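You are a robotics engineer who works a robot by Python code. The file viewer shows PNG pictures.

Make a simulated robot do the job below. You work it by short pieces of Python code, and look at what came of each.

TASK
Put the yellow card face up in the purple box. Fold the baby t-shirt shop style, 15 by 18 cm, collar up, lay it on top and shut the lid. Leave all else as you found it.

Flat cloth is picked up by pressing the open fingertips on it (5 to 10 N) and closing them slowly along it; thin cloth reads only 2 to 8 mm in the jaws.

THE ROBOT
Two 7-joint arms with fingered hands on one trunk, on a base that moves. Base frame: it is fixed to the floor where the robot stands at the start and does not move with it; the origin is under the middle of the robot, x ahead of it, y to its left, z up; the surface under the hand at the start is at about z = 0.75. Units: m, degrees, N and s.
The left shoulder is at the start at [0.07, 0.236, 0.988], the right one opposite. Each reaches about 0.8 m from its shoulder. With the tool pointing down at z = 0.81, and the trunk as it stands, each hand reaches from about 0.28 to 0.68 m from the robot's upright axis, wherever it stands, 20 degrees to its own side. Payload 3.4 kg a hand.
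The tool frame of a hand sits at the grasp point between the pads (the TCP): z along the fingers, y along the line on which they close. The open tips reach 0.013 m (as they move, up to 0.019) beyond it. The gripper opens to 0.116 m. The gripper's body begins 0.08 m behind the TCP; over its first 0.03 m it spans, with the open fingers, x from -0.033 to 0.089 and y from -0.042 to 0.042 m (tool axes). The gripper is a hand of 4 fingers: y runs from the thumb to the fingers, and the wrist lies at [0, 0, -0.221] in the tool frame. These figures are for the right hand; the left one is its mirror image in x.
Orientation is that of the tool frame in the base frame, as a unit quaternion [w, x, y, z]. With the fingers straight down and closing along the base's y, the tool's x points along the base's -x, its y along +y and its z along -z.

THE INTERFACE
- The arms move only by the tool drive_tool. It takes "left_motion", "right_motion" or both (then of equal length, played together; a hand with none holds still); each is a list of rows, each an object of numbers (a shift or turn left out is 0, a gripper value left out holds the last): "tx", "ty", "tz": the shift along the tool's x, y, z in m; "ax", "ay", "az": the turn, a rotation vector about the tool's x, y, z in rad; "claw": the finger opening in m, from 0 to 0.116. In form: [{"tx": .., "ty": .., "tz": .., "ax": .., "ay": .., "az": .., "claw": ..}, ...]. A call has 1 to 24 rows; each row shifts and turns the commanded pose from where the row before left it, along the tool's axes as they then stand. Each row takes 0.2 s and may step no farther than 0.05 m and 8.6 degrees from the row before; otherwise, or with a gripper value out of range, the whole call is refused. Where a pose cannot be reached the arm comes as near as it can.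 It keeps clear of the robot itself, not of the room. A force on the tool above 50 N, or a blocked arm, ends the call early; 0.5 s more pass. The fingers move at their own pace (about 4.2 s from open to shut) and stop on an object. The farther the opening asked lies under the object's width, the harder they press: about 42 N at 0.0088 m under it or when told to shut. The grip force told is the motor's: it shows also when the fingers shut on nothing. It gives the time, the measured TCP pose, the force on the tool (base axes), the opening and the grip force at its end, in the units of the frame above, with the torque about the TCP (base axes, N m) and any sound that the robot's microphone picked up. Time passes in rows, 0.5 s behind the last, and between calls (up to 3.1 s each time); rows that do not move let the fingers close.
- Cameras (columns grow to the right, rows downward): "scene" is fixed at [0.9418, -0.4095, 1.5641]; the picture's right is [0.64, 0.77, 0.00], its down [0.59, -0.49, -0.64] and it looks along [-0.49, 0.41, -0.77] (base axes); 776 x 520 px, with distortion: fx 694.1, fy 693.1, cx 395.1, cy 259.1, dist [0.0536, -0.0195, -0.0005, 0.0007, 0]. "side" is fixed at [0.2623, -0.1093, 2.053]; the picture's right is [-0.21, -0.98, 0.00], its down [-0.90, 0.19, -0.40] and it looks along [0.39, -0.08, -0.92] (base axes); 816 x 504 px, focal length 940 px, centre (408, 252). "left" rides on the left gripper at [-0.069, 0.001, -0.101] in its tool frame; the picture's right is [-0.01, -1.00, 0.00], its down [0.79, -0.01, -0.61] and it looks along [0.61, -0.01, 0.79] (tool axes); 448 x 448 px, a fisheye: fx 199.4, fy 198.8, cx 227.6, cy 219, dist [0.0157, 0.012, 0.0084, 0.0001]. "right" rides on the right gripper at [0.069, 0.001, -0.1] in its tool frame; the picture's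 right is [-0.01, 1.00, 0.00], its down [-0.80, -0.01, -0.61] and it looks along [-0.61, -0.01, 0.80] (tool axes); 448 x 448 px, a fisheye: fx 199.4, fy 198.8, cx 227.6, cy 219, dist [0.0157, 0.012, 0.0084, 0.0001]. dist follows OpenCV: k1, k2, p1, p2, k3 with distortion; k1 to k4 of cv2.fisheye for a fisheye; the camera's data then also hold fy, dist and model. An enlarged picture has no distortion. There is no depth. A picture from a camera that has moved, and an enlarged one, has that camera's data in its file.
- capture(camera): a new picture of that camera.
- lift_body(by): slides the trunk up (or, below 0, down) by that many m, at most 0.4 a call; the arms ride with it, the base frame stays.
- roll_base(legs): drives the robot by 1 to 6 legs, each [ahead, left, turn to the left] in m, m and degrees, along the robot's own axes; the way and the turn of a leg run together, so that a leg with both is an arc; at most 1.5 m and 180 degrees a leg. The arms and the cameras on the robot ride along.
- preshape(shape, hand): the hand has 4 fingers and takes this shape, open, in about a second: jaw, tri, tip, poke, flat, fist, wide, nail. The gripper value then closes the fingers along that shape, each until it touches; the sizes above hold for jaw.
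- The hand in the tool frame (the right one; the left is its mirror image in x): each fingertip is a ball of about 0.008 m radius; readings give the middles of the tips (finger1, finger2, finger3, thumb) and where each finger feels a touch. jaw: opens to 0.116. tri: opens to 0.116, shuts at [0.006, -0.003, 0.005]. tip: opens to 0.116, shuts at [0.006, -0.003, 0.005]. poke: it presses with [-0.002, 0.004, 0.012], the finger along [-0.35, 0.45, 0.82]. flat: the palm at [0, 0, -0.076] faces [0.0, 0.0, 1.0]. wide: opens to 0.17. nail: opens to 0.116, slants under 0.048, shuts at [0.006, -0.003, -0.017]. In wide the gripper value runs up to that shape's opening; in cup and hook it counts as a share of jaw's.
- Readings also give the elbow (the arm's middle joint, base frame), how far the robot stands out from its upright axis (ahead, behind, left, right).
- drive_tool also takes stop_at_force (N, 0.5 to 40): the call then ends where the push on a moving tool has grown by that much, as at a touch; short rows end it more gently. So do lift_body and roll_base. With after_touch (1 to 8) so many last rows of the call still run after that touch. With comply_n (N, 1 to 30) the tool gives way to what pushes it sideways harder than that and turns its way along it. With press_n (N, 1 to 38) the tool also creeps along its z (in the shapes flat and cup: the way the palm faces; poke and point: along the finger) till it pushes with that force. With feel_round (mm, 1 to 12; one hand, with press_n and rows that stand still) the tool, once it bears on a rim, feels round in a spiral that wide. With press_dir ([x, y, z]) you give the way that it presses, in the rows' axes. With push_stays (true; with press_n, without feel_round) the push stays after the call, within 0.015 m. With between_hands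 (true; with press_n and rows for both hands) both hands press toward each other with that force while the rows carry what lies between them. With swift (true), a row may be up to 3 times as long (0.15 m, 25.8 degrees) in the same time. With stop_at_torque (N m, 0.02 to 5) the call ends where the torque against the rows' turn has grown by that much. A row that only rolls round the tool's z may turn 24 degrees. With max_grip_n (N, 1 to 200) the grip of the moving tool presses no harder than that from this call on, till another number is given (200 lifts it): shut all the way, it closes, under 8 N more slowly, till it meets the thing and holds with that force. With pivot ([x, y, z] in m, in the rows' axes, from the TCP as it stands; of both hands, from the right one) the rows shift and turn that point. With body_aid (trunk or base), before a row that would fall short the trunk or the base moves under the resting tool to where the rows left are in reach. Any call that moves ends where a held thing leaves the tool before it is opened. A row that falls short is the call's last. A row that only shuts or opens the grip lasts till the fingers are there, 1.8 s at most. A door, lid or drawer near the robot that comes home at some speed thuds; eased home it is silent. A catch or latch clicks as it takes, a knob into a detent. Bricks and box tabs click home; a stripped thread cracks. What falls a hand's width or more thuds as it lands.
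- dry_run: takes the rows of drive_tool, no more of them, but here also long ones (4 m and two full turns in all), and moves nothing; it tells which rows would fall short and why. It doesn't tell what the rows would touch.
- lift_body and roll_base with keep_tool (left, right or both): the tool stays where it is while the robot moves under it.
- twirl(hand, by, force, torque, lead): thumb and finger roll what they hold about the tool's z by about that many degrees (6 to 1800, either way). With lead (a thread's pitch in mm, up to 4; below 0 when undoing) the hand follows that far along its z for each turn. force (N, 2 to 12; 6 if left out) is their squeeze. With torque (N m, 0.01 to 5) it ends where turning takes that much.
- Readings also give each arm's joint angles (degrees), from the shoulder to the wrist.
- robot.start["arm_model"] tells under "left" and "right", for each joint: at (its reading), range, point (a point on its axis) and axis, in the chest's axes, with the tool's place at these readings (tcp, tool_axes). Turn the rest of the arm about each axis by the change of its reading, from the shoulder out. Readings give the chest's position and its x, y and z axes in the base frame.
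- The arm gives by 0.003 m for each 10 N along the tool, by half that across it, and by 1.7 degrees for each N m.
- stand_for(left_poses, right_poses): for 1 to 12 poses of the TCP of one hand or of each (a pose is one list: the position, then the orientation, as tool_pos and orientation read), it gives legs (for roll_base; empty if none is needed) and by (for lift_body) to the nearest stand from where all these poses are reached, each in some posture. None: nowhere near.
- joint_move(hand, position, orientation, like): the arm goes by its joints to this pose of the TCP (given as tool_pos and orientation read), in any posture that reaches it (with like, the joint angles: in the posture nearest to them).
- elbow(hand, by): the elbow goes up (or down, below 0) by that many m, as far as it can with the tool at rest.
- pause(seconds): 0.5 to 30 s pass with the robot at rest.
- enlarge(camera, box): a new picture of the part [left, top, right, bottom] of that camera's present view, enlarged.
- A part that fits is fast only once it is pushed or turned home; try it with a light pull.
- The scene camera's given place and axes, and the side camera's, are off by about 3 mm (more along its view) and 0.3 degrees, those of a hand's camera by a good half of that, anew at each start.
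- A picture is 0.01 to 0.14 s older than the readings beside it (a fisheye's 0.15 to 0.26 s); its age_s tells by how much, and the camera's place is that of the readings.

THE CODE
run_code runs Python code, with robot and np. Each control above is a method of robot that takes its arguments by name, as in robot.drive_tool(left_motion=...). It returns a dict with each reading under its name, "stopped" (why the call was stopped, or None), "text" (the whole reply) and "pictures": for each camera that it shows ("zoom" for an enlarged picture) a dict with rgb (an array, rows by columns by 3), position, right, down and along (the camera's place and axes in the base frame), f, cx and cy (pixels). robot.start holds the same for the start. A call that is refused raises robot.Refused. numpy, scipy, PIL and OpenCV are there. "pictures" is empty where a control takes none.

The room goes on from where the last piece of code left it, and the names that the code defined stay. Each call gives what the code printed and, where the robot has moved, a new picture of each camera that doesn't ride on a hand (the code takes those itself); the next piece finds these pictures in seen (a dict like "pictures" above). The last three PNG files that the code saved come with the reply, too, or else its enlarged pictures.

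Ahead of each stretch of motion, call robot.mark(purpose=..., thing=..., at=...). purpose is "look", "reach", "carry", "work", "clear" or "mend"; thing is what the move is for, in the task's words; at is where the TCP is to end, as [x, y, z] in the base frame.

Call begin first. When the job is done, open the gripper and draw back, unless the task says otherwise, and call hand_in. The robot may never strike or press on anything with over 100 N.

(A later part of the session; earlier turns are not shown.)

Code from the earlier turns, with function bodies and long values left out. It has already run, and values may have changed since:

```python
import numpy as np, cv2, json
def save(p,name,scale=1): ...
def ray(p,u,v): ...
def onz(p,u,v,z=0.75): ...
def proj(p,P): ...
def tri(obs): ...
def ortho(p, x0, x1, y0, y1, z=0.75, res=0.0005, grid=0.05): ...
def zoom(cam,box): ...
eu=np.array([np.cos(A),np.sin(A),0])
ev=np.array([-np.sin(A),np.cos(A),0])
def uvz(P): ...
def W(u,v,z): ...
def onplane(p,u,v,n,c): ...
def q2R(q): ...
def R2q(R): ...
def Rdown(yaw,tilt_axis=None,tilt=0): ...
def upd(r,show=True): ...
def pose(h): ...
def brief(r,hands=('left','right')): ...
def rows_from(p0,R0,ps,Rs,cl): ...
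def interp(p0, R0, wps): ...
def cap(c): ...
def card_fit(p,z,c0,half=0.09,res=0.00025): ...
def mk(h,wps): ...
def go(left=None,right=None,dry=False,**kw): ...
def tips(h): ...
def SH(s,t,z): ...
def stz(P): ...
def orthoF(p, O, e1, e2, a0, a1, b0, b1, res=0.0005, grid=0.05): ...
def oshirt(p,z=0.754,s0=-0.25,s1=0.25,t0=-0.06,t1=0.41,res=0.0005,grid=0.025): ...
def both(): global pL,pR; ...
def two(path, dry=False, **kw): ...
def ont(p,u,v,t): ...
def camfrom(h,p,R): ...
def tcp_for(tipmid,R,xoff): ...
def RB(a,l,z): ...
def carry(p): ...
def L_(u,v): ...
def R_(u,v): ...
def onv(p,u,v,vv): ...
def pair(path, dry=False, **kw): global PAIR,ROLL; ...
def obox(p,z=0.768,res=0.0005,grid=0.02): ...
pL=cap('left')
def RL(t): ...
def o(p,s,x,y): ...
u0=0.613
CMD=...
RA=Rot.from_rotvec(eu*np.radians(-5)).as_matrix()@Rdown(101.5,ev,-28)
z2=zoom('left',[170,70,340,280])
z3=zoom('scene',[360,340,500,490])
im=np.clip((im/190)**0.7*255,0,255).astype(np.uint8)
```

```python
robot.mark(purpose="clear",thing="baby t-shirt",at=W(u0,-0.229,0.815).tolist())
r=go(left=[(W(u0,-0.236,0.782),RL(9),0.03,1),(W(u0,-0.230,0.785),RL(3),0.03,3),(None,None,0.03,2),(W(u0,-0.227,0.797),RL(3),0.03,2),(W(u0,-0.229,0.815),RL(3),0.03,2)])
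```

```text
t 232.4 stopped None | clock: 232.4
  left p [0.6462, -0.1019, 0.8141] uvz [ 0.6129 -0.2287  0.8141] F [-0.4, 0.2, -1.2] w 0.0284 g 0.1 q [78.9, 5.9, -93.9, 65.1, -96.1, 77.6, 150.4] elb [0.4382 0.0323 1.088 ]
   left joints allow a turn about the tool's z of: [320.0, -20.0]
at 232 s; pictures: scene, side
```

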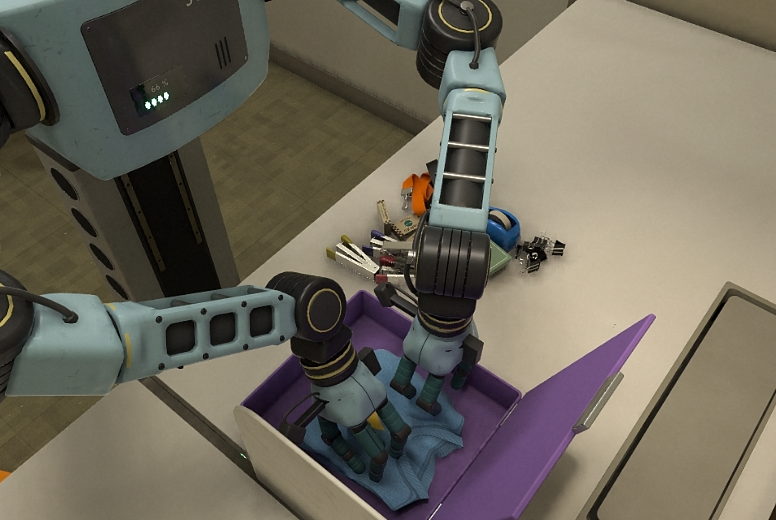

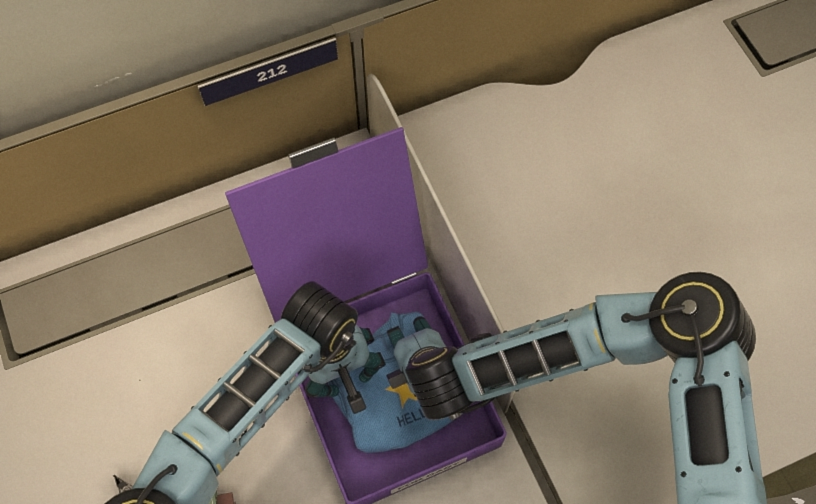

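```python
both()
z3=zoom('scene',[340,320,510,500]); im=z3['rgb'].astype(float); im=np.clip((im/190)**0.7*255,0,255).astype(np.uint8); save(im,'z3.png',1.4)
zs=zoom('side',[270,260,530,500])
save(np.hstack([obox(zs,0.772),obox(z3,0.772),obox(pL,0.772)]),'o.png',1.1)
```

```text
at 232 s; pictures: lr.png, z3.png, o.png
```

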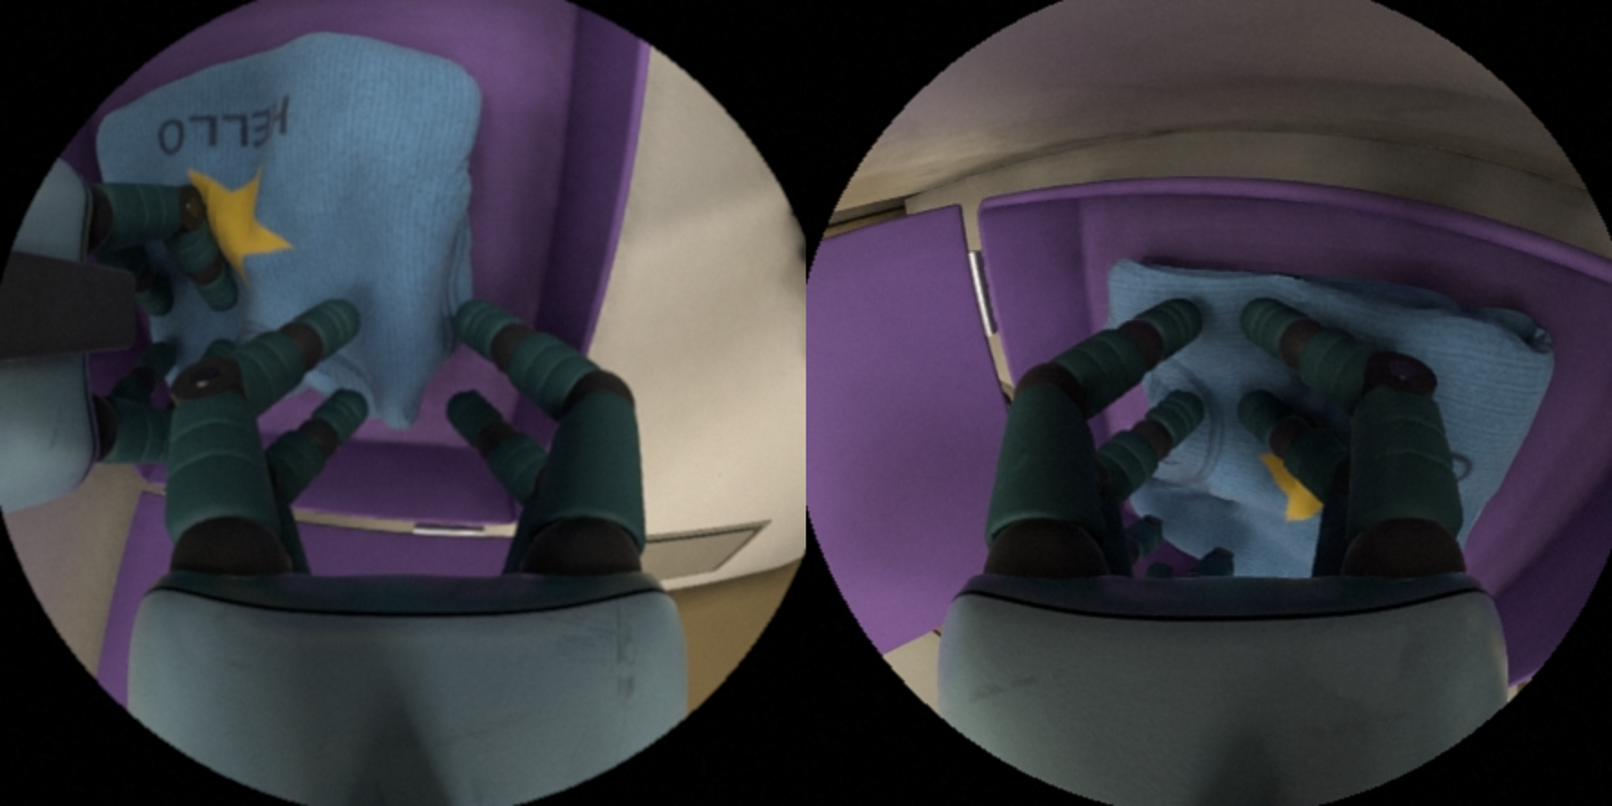

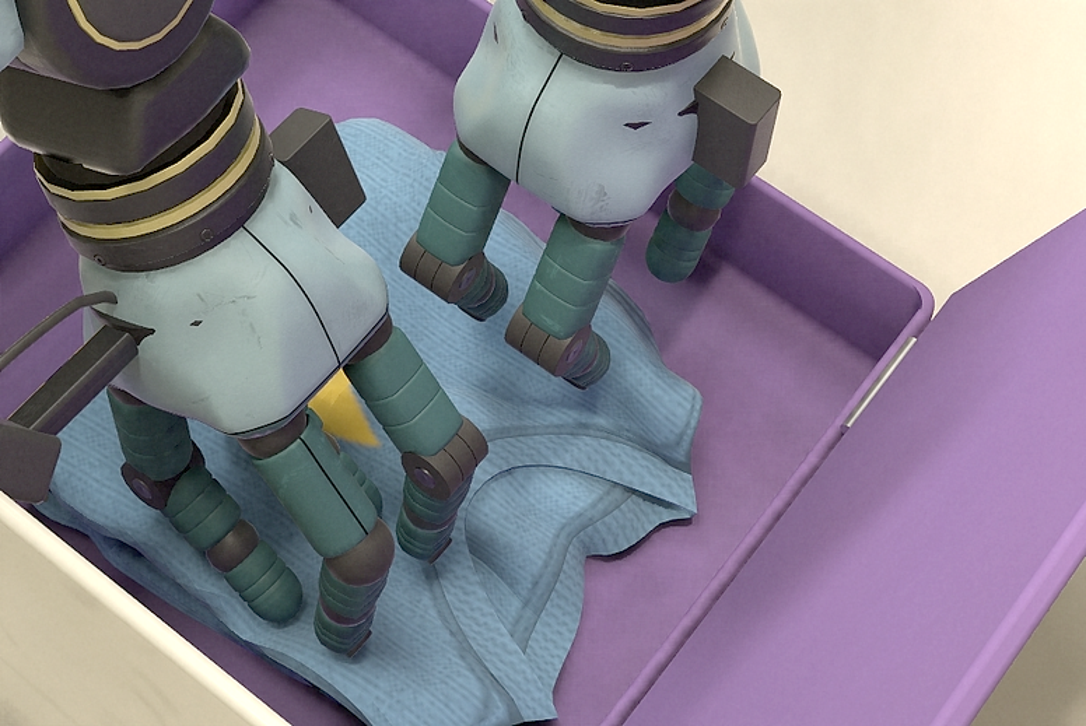

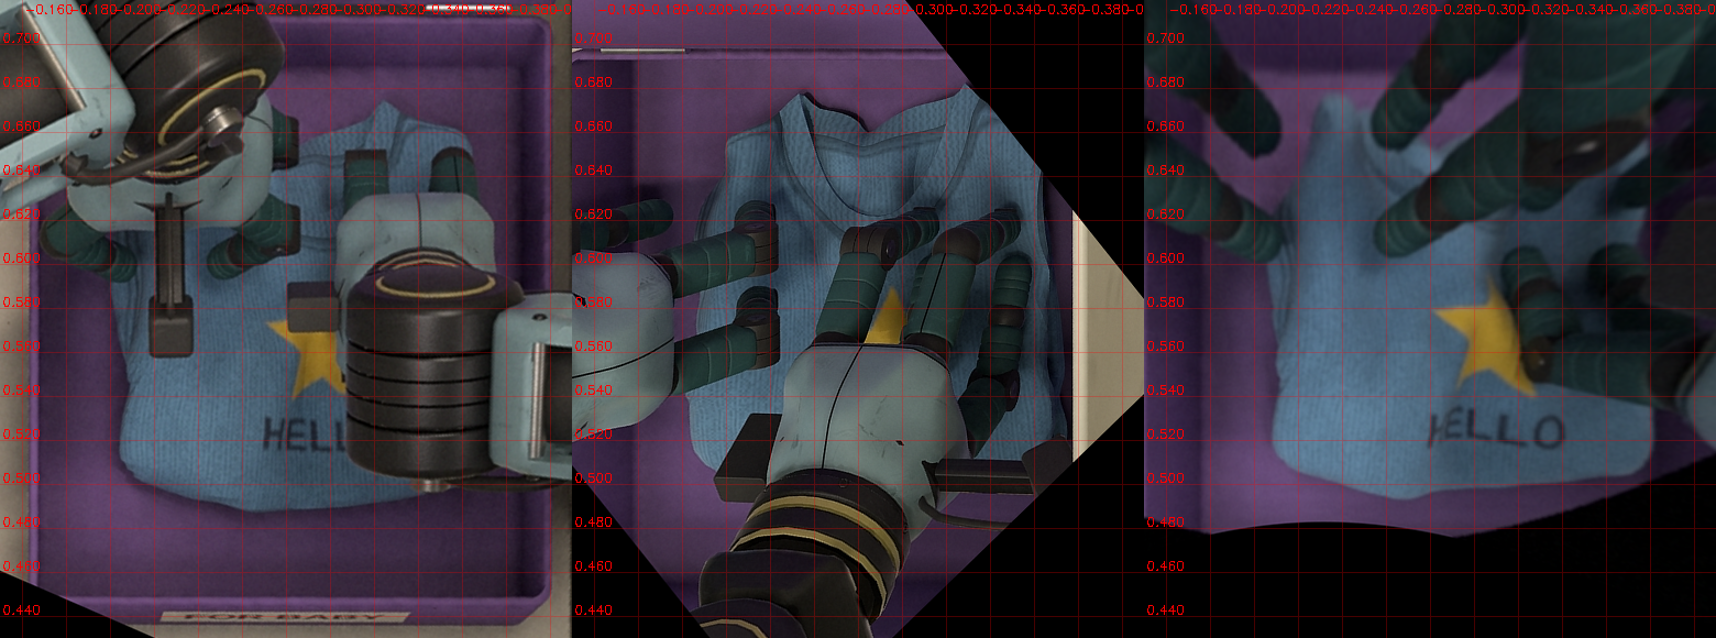

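```python
RF=Rdown(101.5,ev,-35)
robot.mark(purpose="clear",thing="baby t-shirt",at=W(0.72,-0.285,1.10).tolist())
CMD['right']=None
wl=[(W(0.61,-0.225,0.86),RL(3),0.045,3),(W(0.58,-0.16,0.91),RL(0),0.05,3),(W(0.55,-0.10,0.93),RL(0),0.05,4),(None,None,0.05,2)]
wr=[(W(0.607,-0.333,0.81),RA,0.012,2),(W(0.615,-0.325,0.90),RA,0.02,3),(W(0.67,-0.30,1.03),RF,0.04,4),(W(0.72,-0.285,1.10),RF,0.045,3)]
txt=robot.dry_run(left_motion=mk('left',wl)[0],right_motion=mk('right',wr)[0])['text']; print(txt)
if txt.startswith('every'): r=go(left=wl,right=wr)
```

```text
every row is in reach
left fingertips at the last pose, as now bent (base frame): [[0.545, -0.013, 0.923], [0.582, -0.006, 0.923], [0.572, 0.039, 0.922], [0.535, 0.032, 0.922]]
right fingertips at the last pose, as now bent (base frame): [[0.757, -0.155, 1.085], [0.749, -0.118, 1.084], [0.771, -0.113, 1.101], [0.779, -0.15, 1.101]]
t 236.1 stopped None | clock: 236.1
  left p [0.5583, 0.0134, 0.9275] uvz [ 0.5498 -0.0982  0.9275] F [-0.4, 0.1, -0.3] w 0.0493 g 0.0 q [89.7, 37.0, -88.4, 104.6, -89.7, 90.7, 157.9] elb [0.4038 0.174  1.143 ]
  right p [0.7616, -0.1348, 1.0962] uvz [ 0.7194 -0.2839  1.0962] F [-1.4, 0.2, -0.6] w 0.0443 g 0.1 q [114.2, 24.2, -98.5, 83.7, -99.2, 76.6, 61.3] elb [ 0.4083 -0.526   1.246 ]
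   left joints allow a turn about the tool's z of: [330.0, -10.0]
   right joints allow a turn about the tool's z of: [110.0, -230.0]
at 236 s; pictures: scene, side
```

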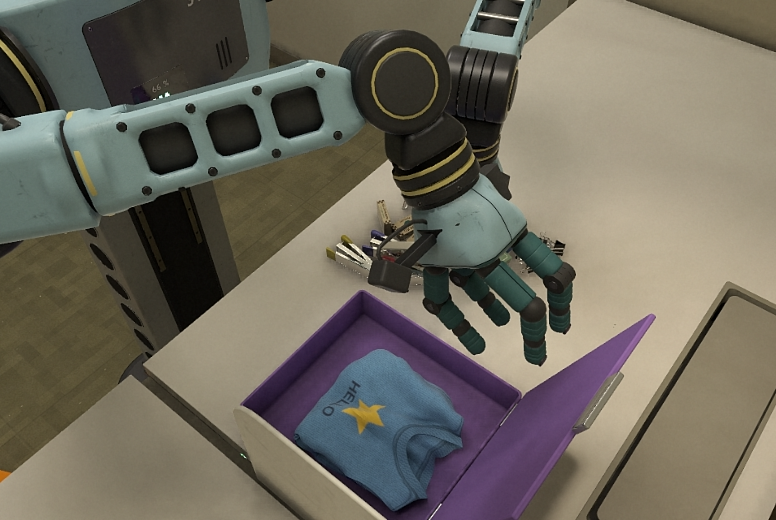

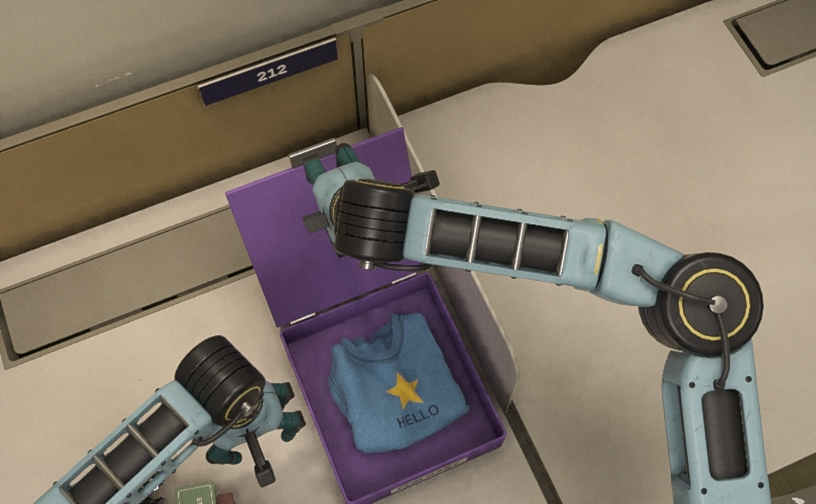

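```python
both()
z1=zoom('scene',[280,320,500,520]); save(z1,'z1.png',1.5)
zs=zoom('side',[300,280,500,480])
save(np.hstack([obox(zs,0.768),obox(z1,0.768),obox(pL,0.768)]),'o.png',1.1)
```

```text
at 236 s; pictures: lr.png, z1.png, o.png
```

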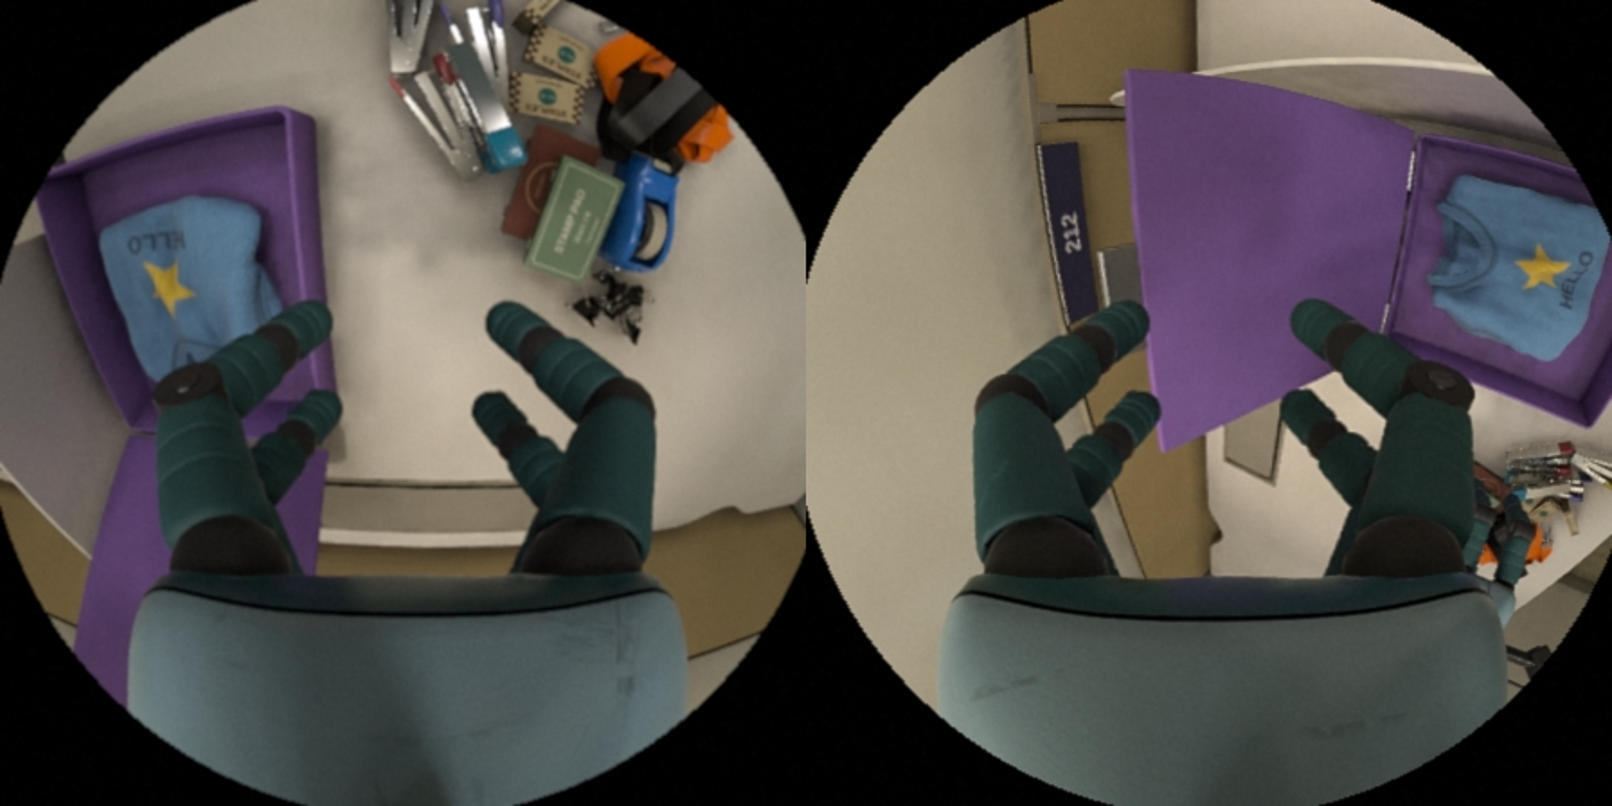

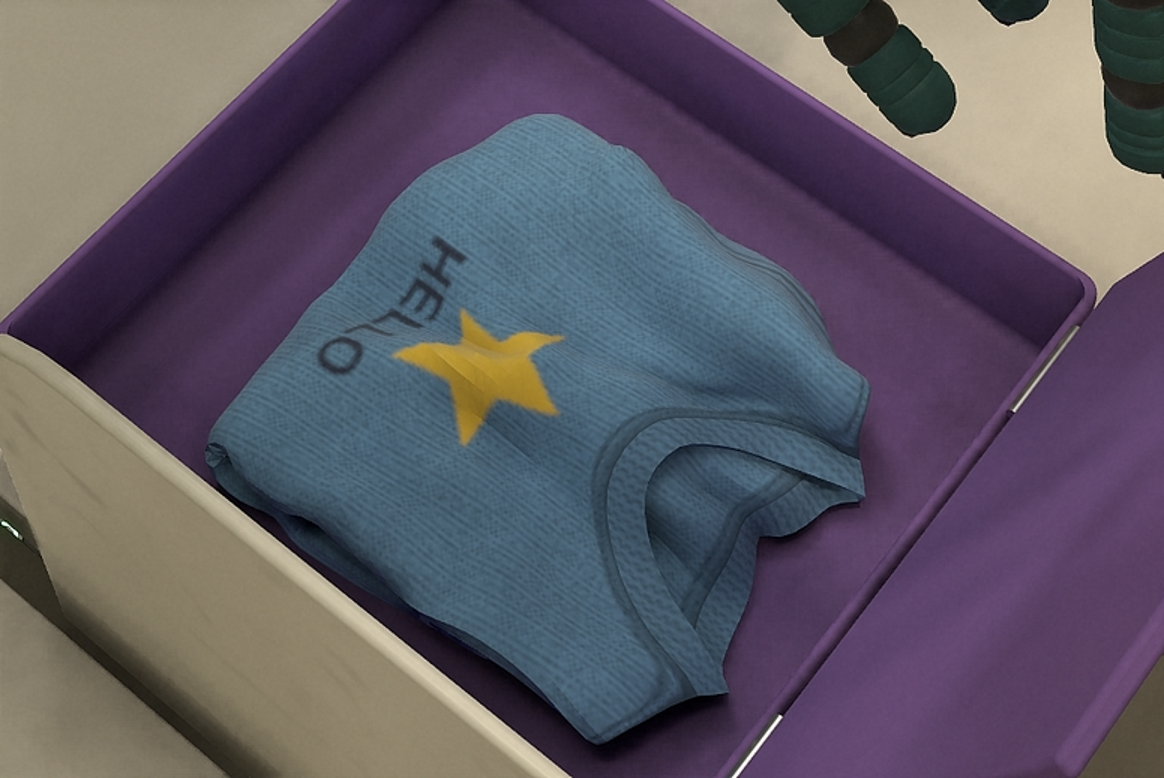

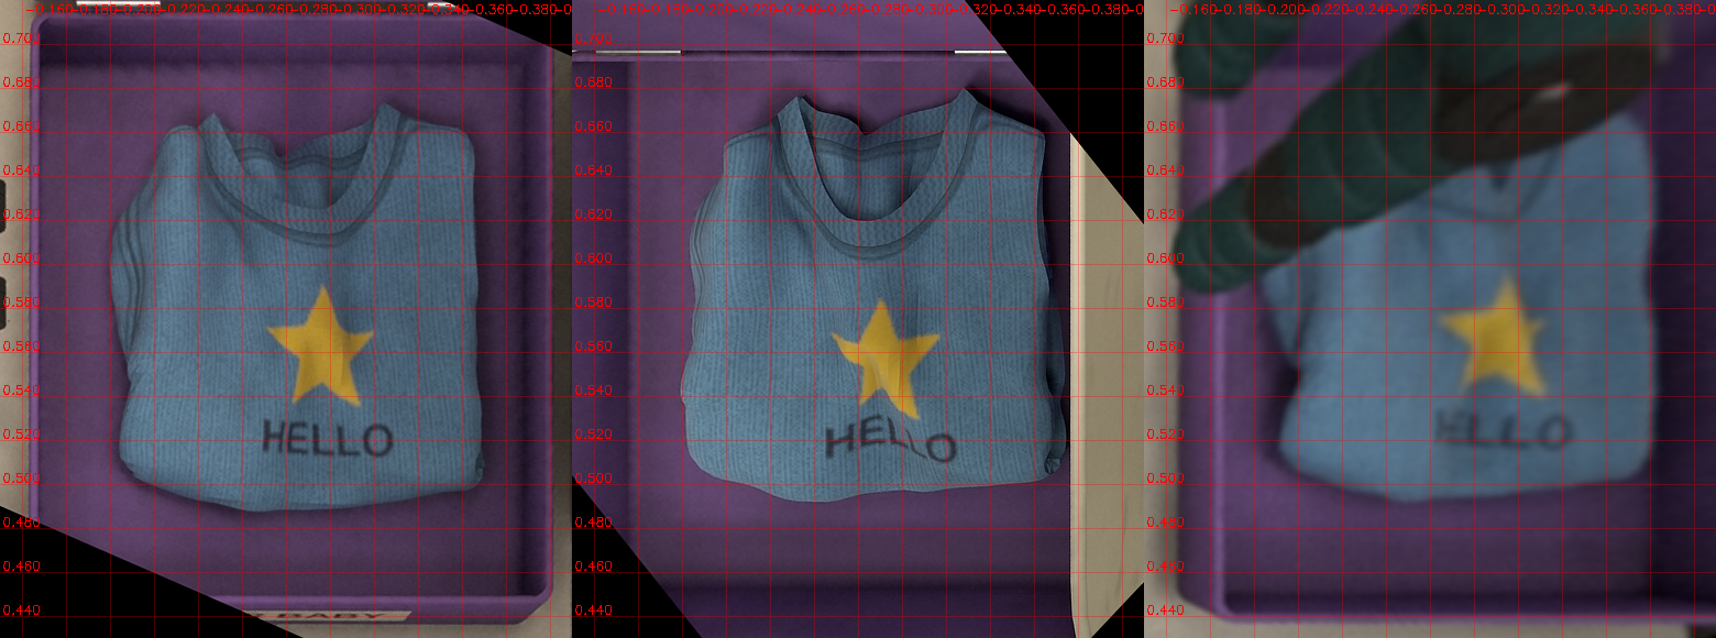

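```python
import cv2
def mask_rect(img):
    im=img.astype(int); m=((im[...,2]>im[...,0]+18)&(im[...,1]>im[...,0]+10))|((im[...,0]>140)&(im[...,1]>110)&(im[...,2]<70))
    m=cv2.morphologyEx(m.astype(np.uint8),cv2.MORPH_CLOSE,np.ones((7,7),np.uint8))
    cs,_=cv2.findContours(m,cv2.RETR_EXTERNAL,cv2.CHAIN_APPROX_NONE); c=max(cs,key=cv2.contourArea)
    (cx,cy),(w,h),a=cv2.minAreaRect(c); x,y,bw,bh=cv2.boundingRect(c)
    return dict(minrect=(round(w*.05,1),round(h*.05,1),round(a,1)),box=(bw*.05,bh*.05),fill=round(cv2.contourArea(c)/(w*h),2),v=(round(-0.15-x*.0005,4),round(-0.15-(x+bw)*.0005,4)),u=(0.72-(y+bh)*.0005,0.72-y*.0005))
print(mask_rect(obox(zs,0.768)))
save(zs,'zs.png',1.5)
zl=zoom('left',[40,90,190,240]); im=np.clip((zl['rgb']/200.)**0.7*255,0,255).astype(np.uint8); save(im,'zl.png',2)
```

```text
{'minrect': (18.2, 16.7, 87.4), 'box': (16.900000000000002, 18.5), 'fill': 0.86, 'v': (-0.2005, -0.3695), 'u': (0.48749999999999993, 0.6725)}
at 236 s; pictures: zs.png, zl.png
```

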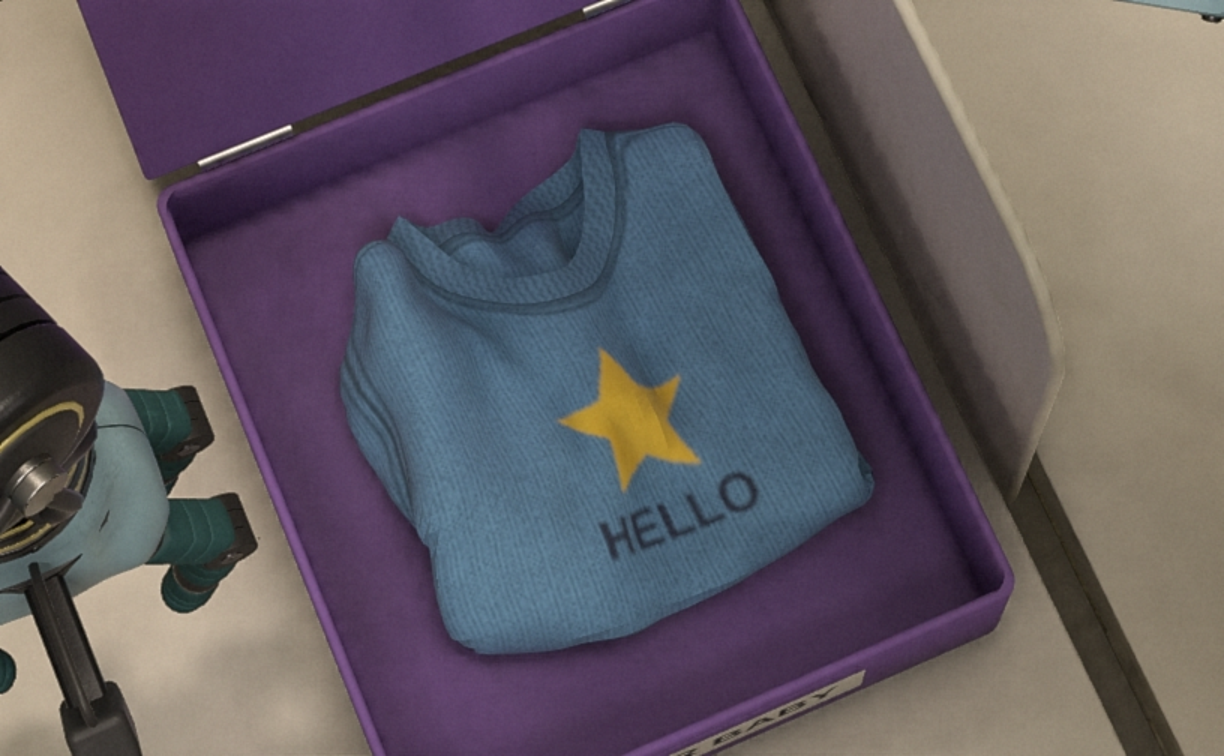

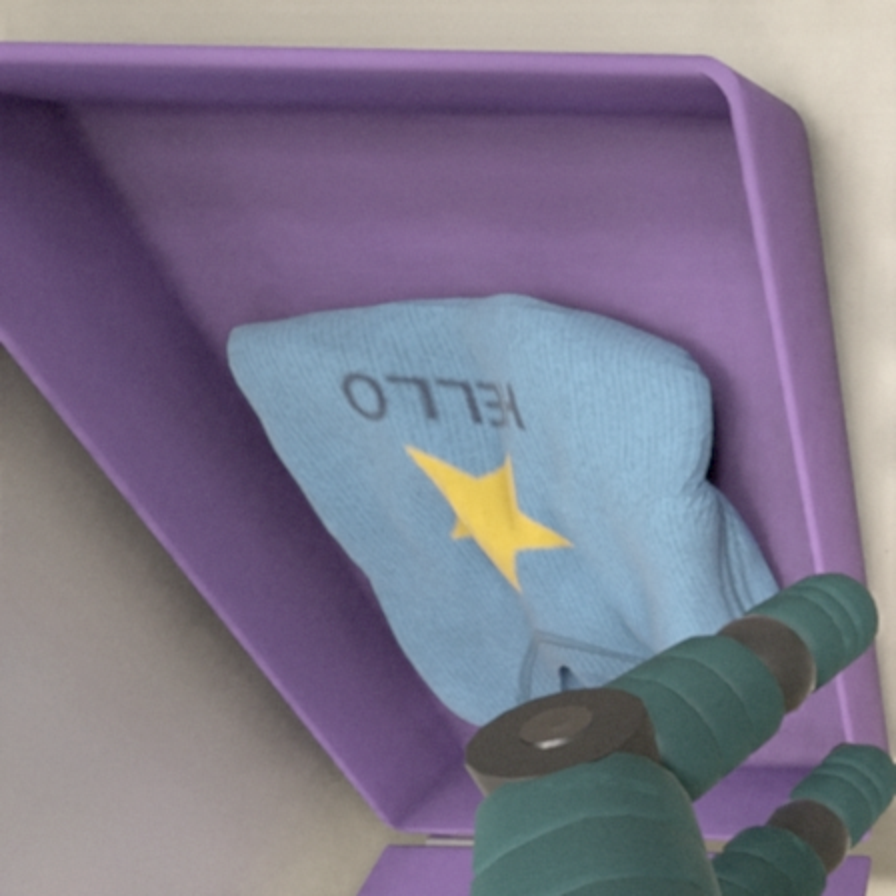

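```python
pts={'star top':[o(zl,2,520,594),o(z1,1.5,558,414),o(zs,1.5,601,347)],
'star left':[o(zl,2,573,544),o(z1,1.5,566,338),o(zs,1.5,557,421)],
'star bl':[o(zl,2,511,454),o(z1,1.5,463,310),o(zs,1.5,624,493)],
'star br':[o(zl,2,404,445),o(z1,1.5,391,356),o(zs,1.5,700,465)],
'star r':[o(zl,2,453,540),o(z1,1.5,463,446),o(zs,1.5,683,373)],
'H':[o(zl,2,521,398),o(z1,1.5,436,238),o(zs,1.5,612,558)],
'O':[o(zl,2,365,396),o(z1,1.5,340,355),o(zs,1.5,740,493)],
'collar front':[o(zl,2,563,666),o(z1,1.5,660,470),o(zs,1.5,545,274)],
'L shoulder':[o(z1,1.5,865,378),o(zs,1.5,358,252)],
'armpit':[o(zl,2,705,482),o(zs,1.5,428,543)],
'R fold corner':[o(z1,1.5,215,455),o(zs,1.5,866,468)]}
for k,v in pts.items():
    X,e=tri(v); print(k,uvz(X),e)
```

```text
star top [ 0.5887 -0.2966  0.7866] [0.0023, 0.0018, 0.0034]
star left [ 0.5713 -0.2719  0.7791] [0.0025, 0.0021, 0.0035]
star bl [ 0.5383 -0.2837  0.776 ] [0.003, 0.0017, 0.0041]
star br [ 0.5343 -0.313   0.7848] [0.003, 0.0019, 0.0041]
star r [ 0.57   -0.3206  0.7781] [0.0024, 0.0014, 0.0034]
H [ 0.5175 -0.2701  0.7797] [0.0044, 0.0007, 0.0045]
O [ 0.5199 -0.322   0.7807] [0.0027, 0.0017, 0.0037]
collar front [ 0.6229 -0.2909  0.786 ] [0.0039, 0.0035, 0.0046]
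L shoulder [ 0.6567 -0.2264  0.7833] [0.0005, 0.0005]
armpit [ 0.5428 -0.2088  0.7948] [0.0015, 0.0015]
R fold corner [ 0.5092 -0.3683  0.7684] [0.0002, 0.0002]
at 236 s; pictures: none, as the robot has not moved
```

```python
robot.mark(purpose="work",thing="baby t-shirt, pat to 15 cm width",at=W(0.552,-0.304,0.78).tolist())
CMD['left']=None
wl=[(W(0.551,-0.20,0.90),RL(0),0.059,4),(W(0.552,-0.295,0.855),RL(0),0.059,4),(W(0.552,-0.3115,0.80),RL(0),0.059,3)]
txt=robot.dry_run(left_motion=mk('left',wl+[(W(0.552,-0.3115,0.772),RL(0),0.059,2)])[0])['text']; print(txt)
if txt.startswith('every'):
    r=go(left=wl)
    if r['stopped'] is None:
        r=go(left=[(W(0.552,-0.3115,0.770),RL(0),0.059,8)],stop_at_force=4.5)
        print(tips('left'))
```

```text
every row is in reach
left fingertips at the last pose, as now bent (base frame): [[0.591, -0.23, 0.766], [0.628, -0.224, 0.766], [0.615, -0.159, 0.766], [0.578, -0.166, 0.766]]
t 238.9 stopped None | clock: 238.9
  left p [0.6025, -0.1957, 0.7993] uvz [ 0.5514 -0.3119  0.7993] F [-0.1, 0.8, -0.2] w 0.059 g 0.2 q [77.3, -8.8, -97.0, 61.1, -98.9, 79.6, 161.5] elb [ 0.427  -0.0379  1.081 ]
   left joints allow a turn about the tool's z of: [330.0, -10.0]
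t 241.0 stopped stopped in row 8 (left hand): the force on the tool changed by as much as was asked; the commanded pose now lies on the row's line, as far along as the tool got | clock: 241.0
  left p [0.6035, -0.1957, 0.7784] uvz [ 0.5524 -0.3121  0.7784] F [-0.9, 0.2, 2.5] w 0.0594 g 0.1 q [75.1, -10.1, -98.3, 58.0, -99.8, 77.7, 160.2] elb [ 0.4229 -0.0432  1.071 ]
   left joints allow a turn about the tool's z of: [330.0, -10.0]
   stopped in row 8 (left hand): the force on the tool changed by as much as was asked; the commanded pose now lies on the row's line, as far along as the tool got
[array([ 0.5329, -0.3488,  0.7728]), array([ 0.5714, -0.3488,  0.7739]), array([ 0.5718, -0.2744,  0.7735]), array([ 0.5333, -0.2744,  0.7738])]
at 241 s; pictures: scene, side
```

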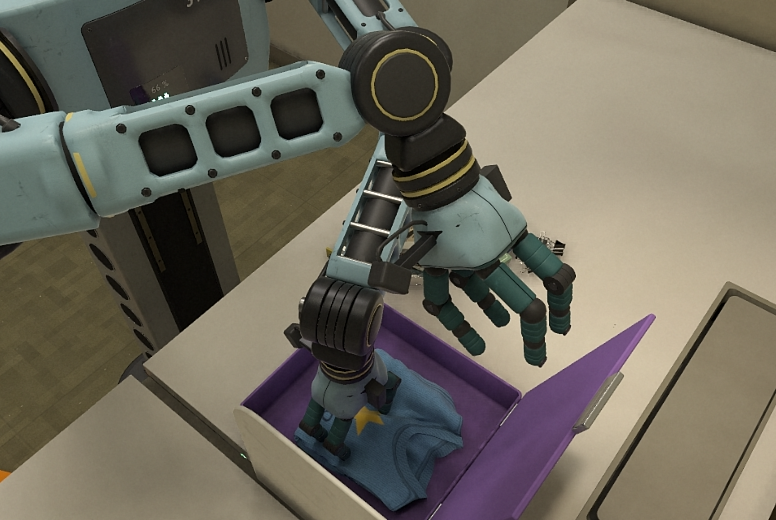

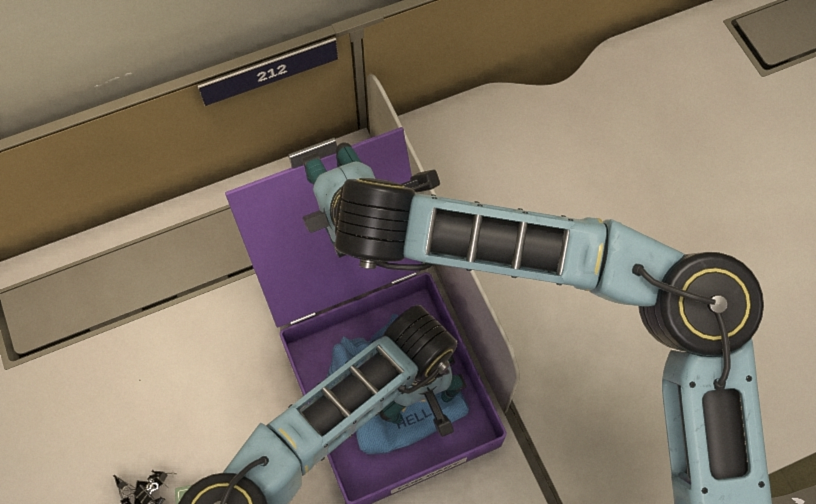

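```python
both()
z1=zoom('scene',[280,320,500,520]); save(z1,'z1.png',1.3)
```

```text
at 241 s; pictures: lr.png, z1.png
```

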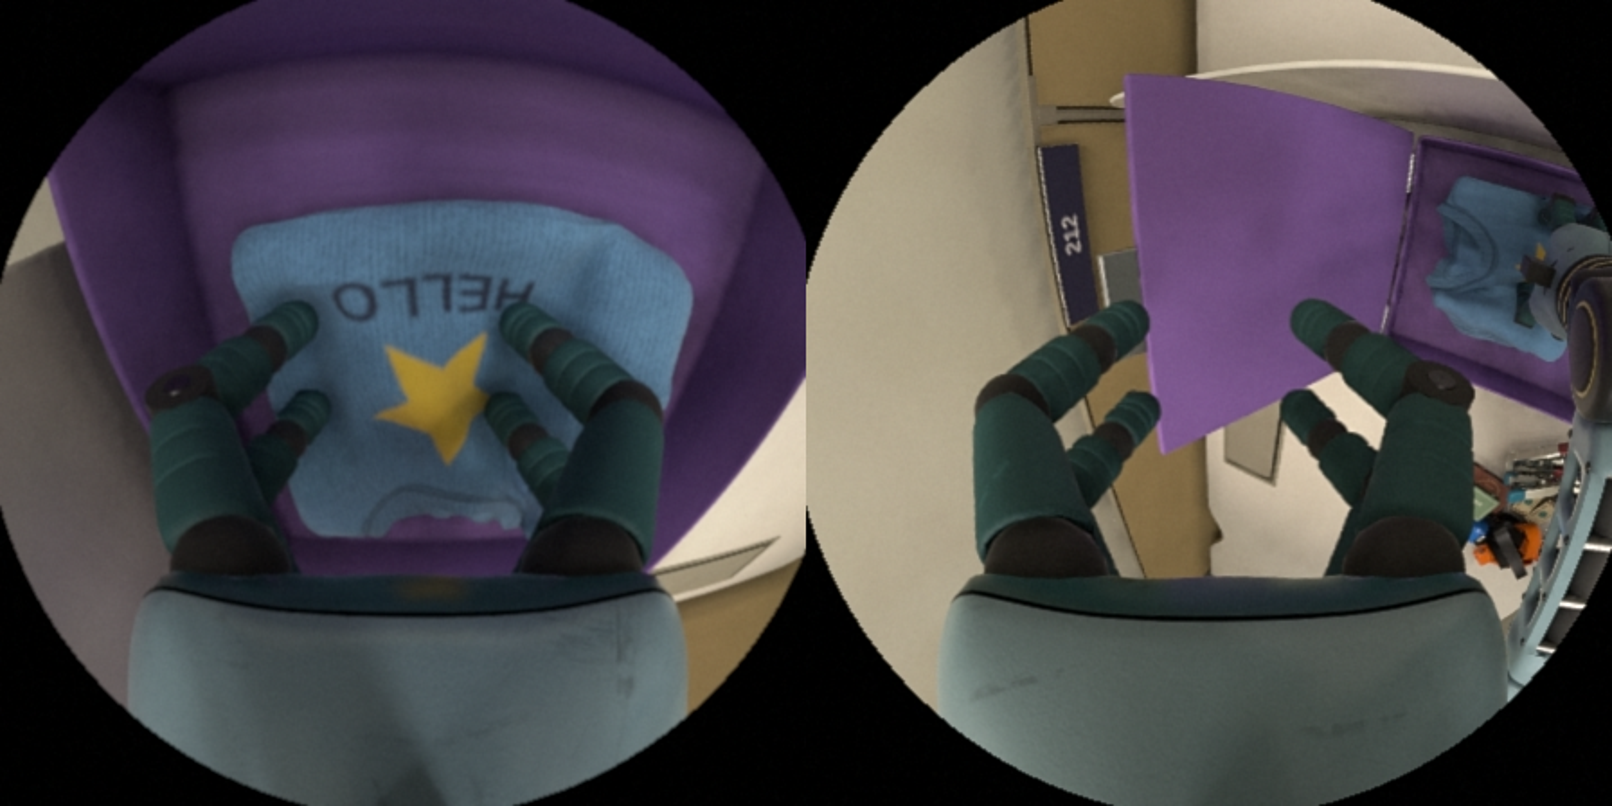

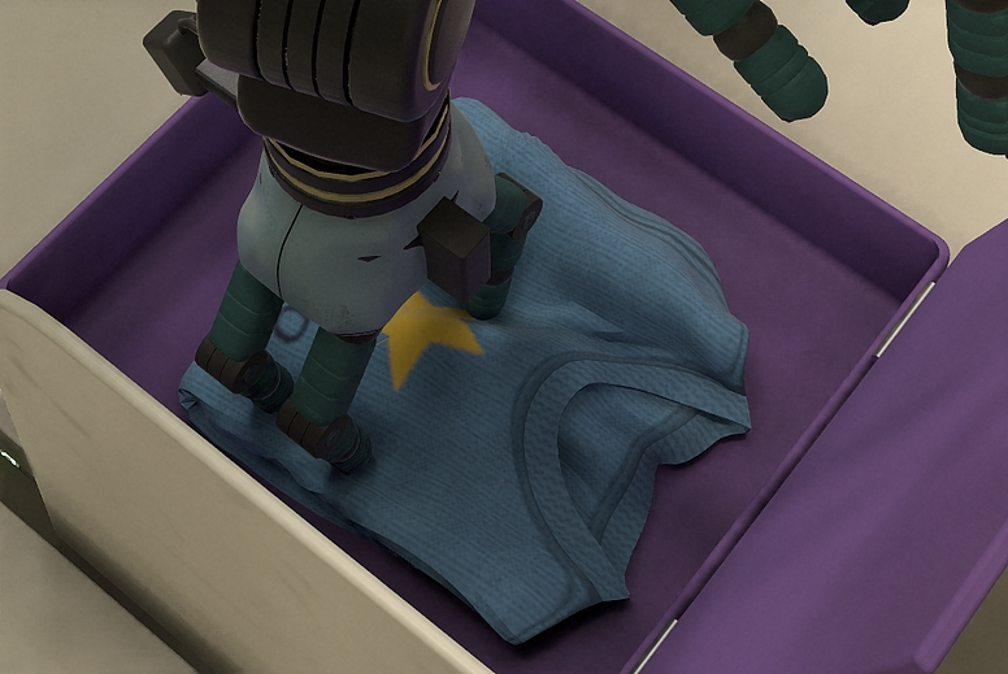

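```python
r=go(left=[(W(0.552,-0.3121+0.0025*k,0.7775),RL(0),0.059-0.004*k,1) for k in range(1,5)]+[(None,None,0.043,3)])
print(tips('left'))
if r['stopped'] is None:
    robot.mark(purpose="clear",thing="baby t-shirt",at=W(0.53,-0.09,0.93).tolist())
    r=go(left=[(W(0.552,-0.302,0.79),RL(0),0.043,2),(W(0.552,-0.30,0.84),RL(0),0.043,2),(W(0.545,-0.22,0.89),RL(0),0.043,3),(W(0.53,-0.09,0.93),RL(0),0.043,4)])
```

```text
t 243.1 stopped None | clock: 243.1
  left p [0.6008, -0.1861, 0.7779] uvz [ 0.5516 -0.3021  0.7779] F [-0.1, -0.3, 3.4] w 0.0245 g 5.8 q [75.3, -7.4, -98.4, 61.5, -100.1, 77.4, 161.1] elb [ 0.4265 -0.0306  1.071 ]
   left joints allow a turn about the tool's z of: [330.0, -10.0]
[array([ 0.5326, -0.3112,  0.7783]), array([ 0.5708, -0.3141,  0.7767]), array([ 0.5695, -0.2901,  0.7763]), array([ 0.5328, -0.2893,  0.777 ])]
t 245.5 stopped stopped in row 10 (left hand): the held thing left the tool; the commanded pose is now the measured one | clock: 245.5
  left p [0.5512, -0.0273, 0.9158] uvz [ 0.5347 -0.1366  0.9158] F [-0.3, 0.3, -0.3] w 0.0428 g 0.1 q [88.2, 30.6, -88.9, 104.4, -91.6, 90.3, 163.7] elb [0.4188 0.1475 1.136 ]
   left joints allow a turn about the tool's z of: [330.0, -10.0]
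   stopped in row 10 (left hand): the held thing left the tool; the commanded pose is now the measured one
at 246 s; pictures: scene, side
```

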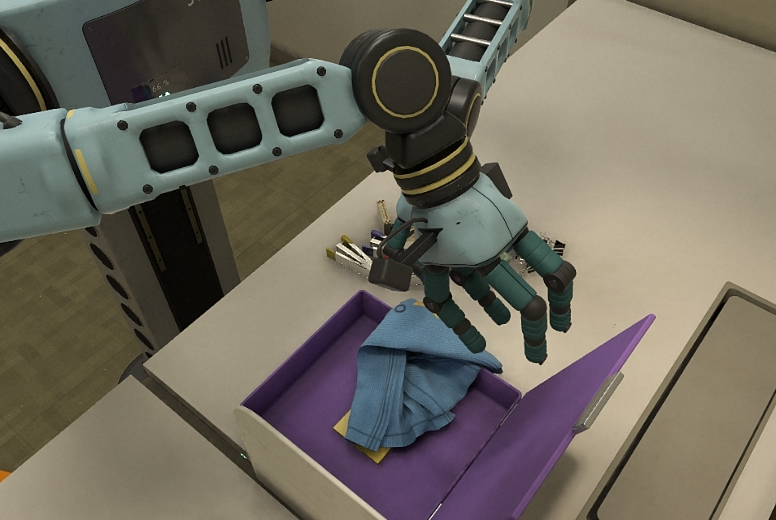

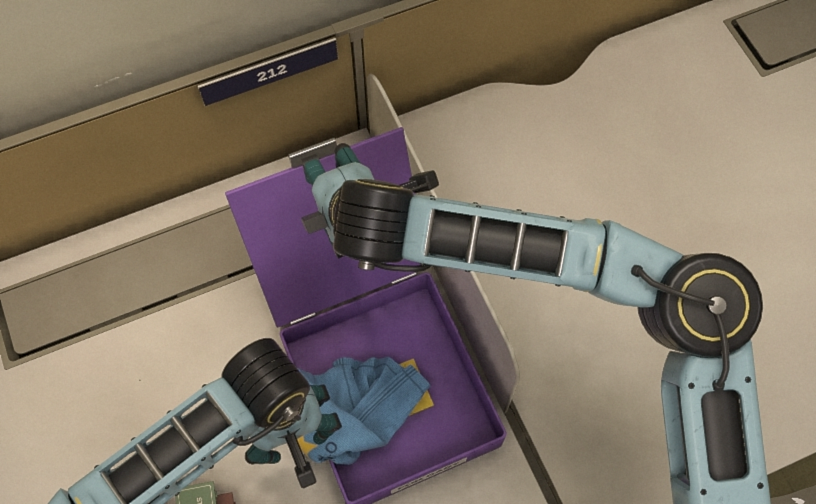

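```python
both()
z1=zoom('scene',[280,320,500,520]); save(z1,'z1.png',1.5)
zs=zoom('side',[300,280,500,480])
save(np.hstack([obox(zs,0.768),obox(z1,0.768),obox(pL,0.768)]),'o.png',1.1)
print(mask_rect(obox(zs,0.768)))
```

```text
{'minrect': (17.7, 15.0, 14.3), 'box': (18.2, 15.0), 'fill': 0.61, 'v': (-0.15, -0.332), 'u': (0.49749999999999994, 0.6475)}
at 246 s; pictures: lr.png, z1.png, o.png
```

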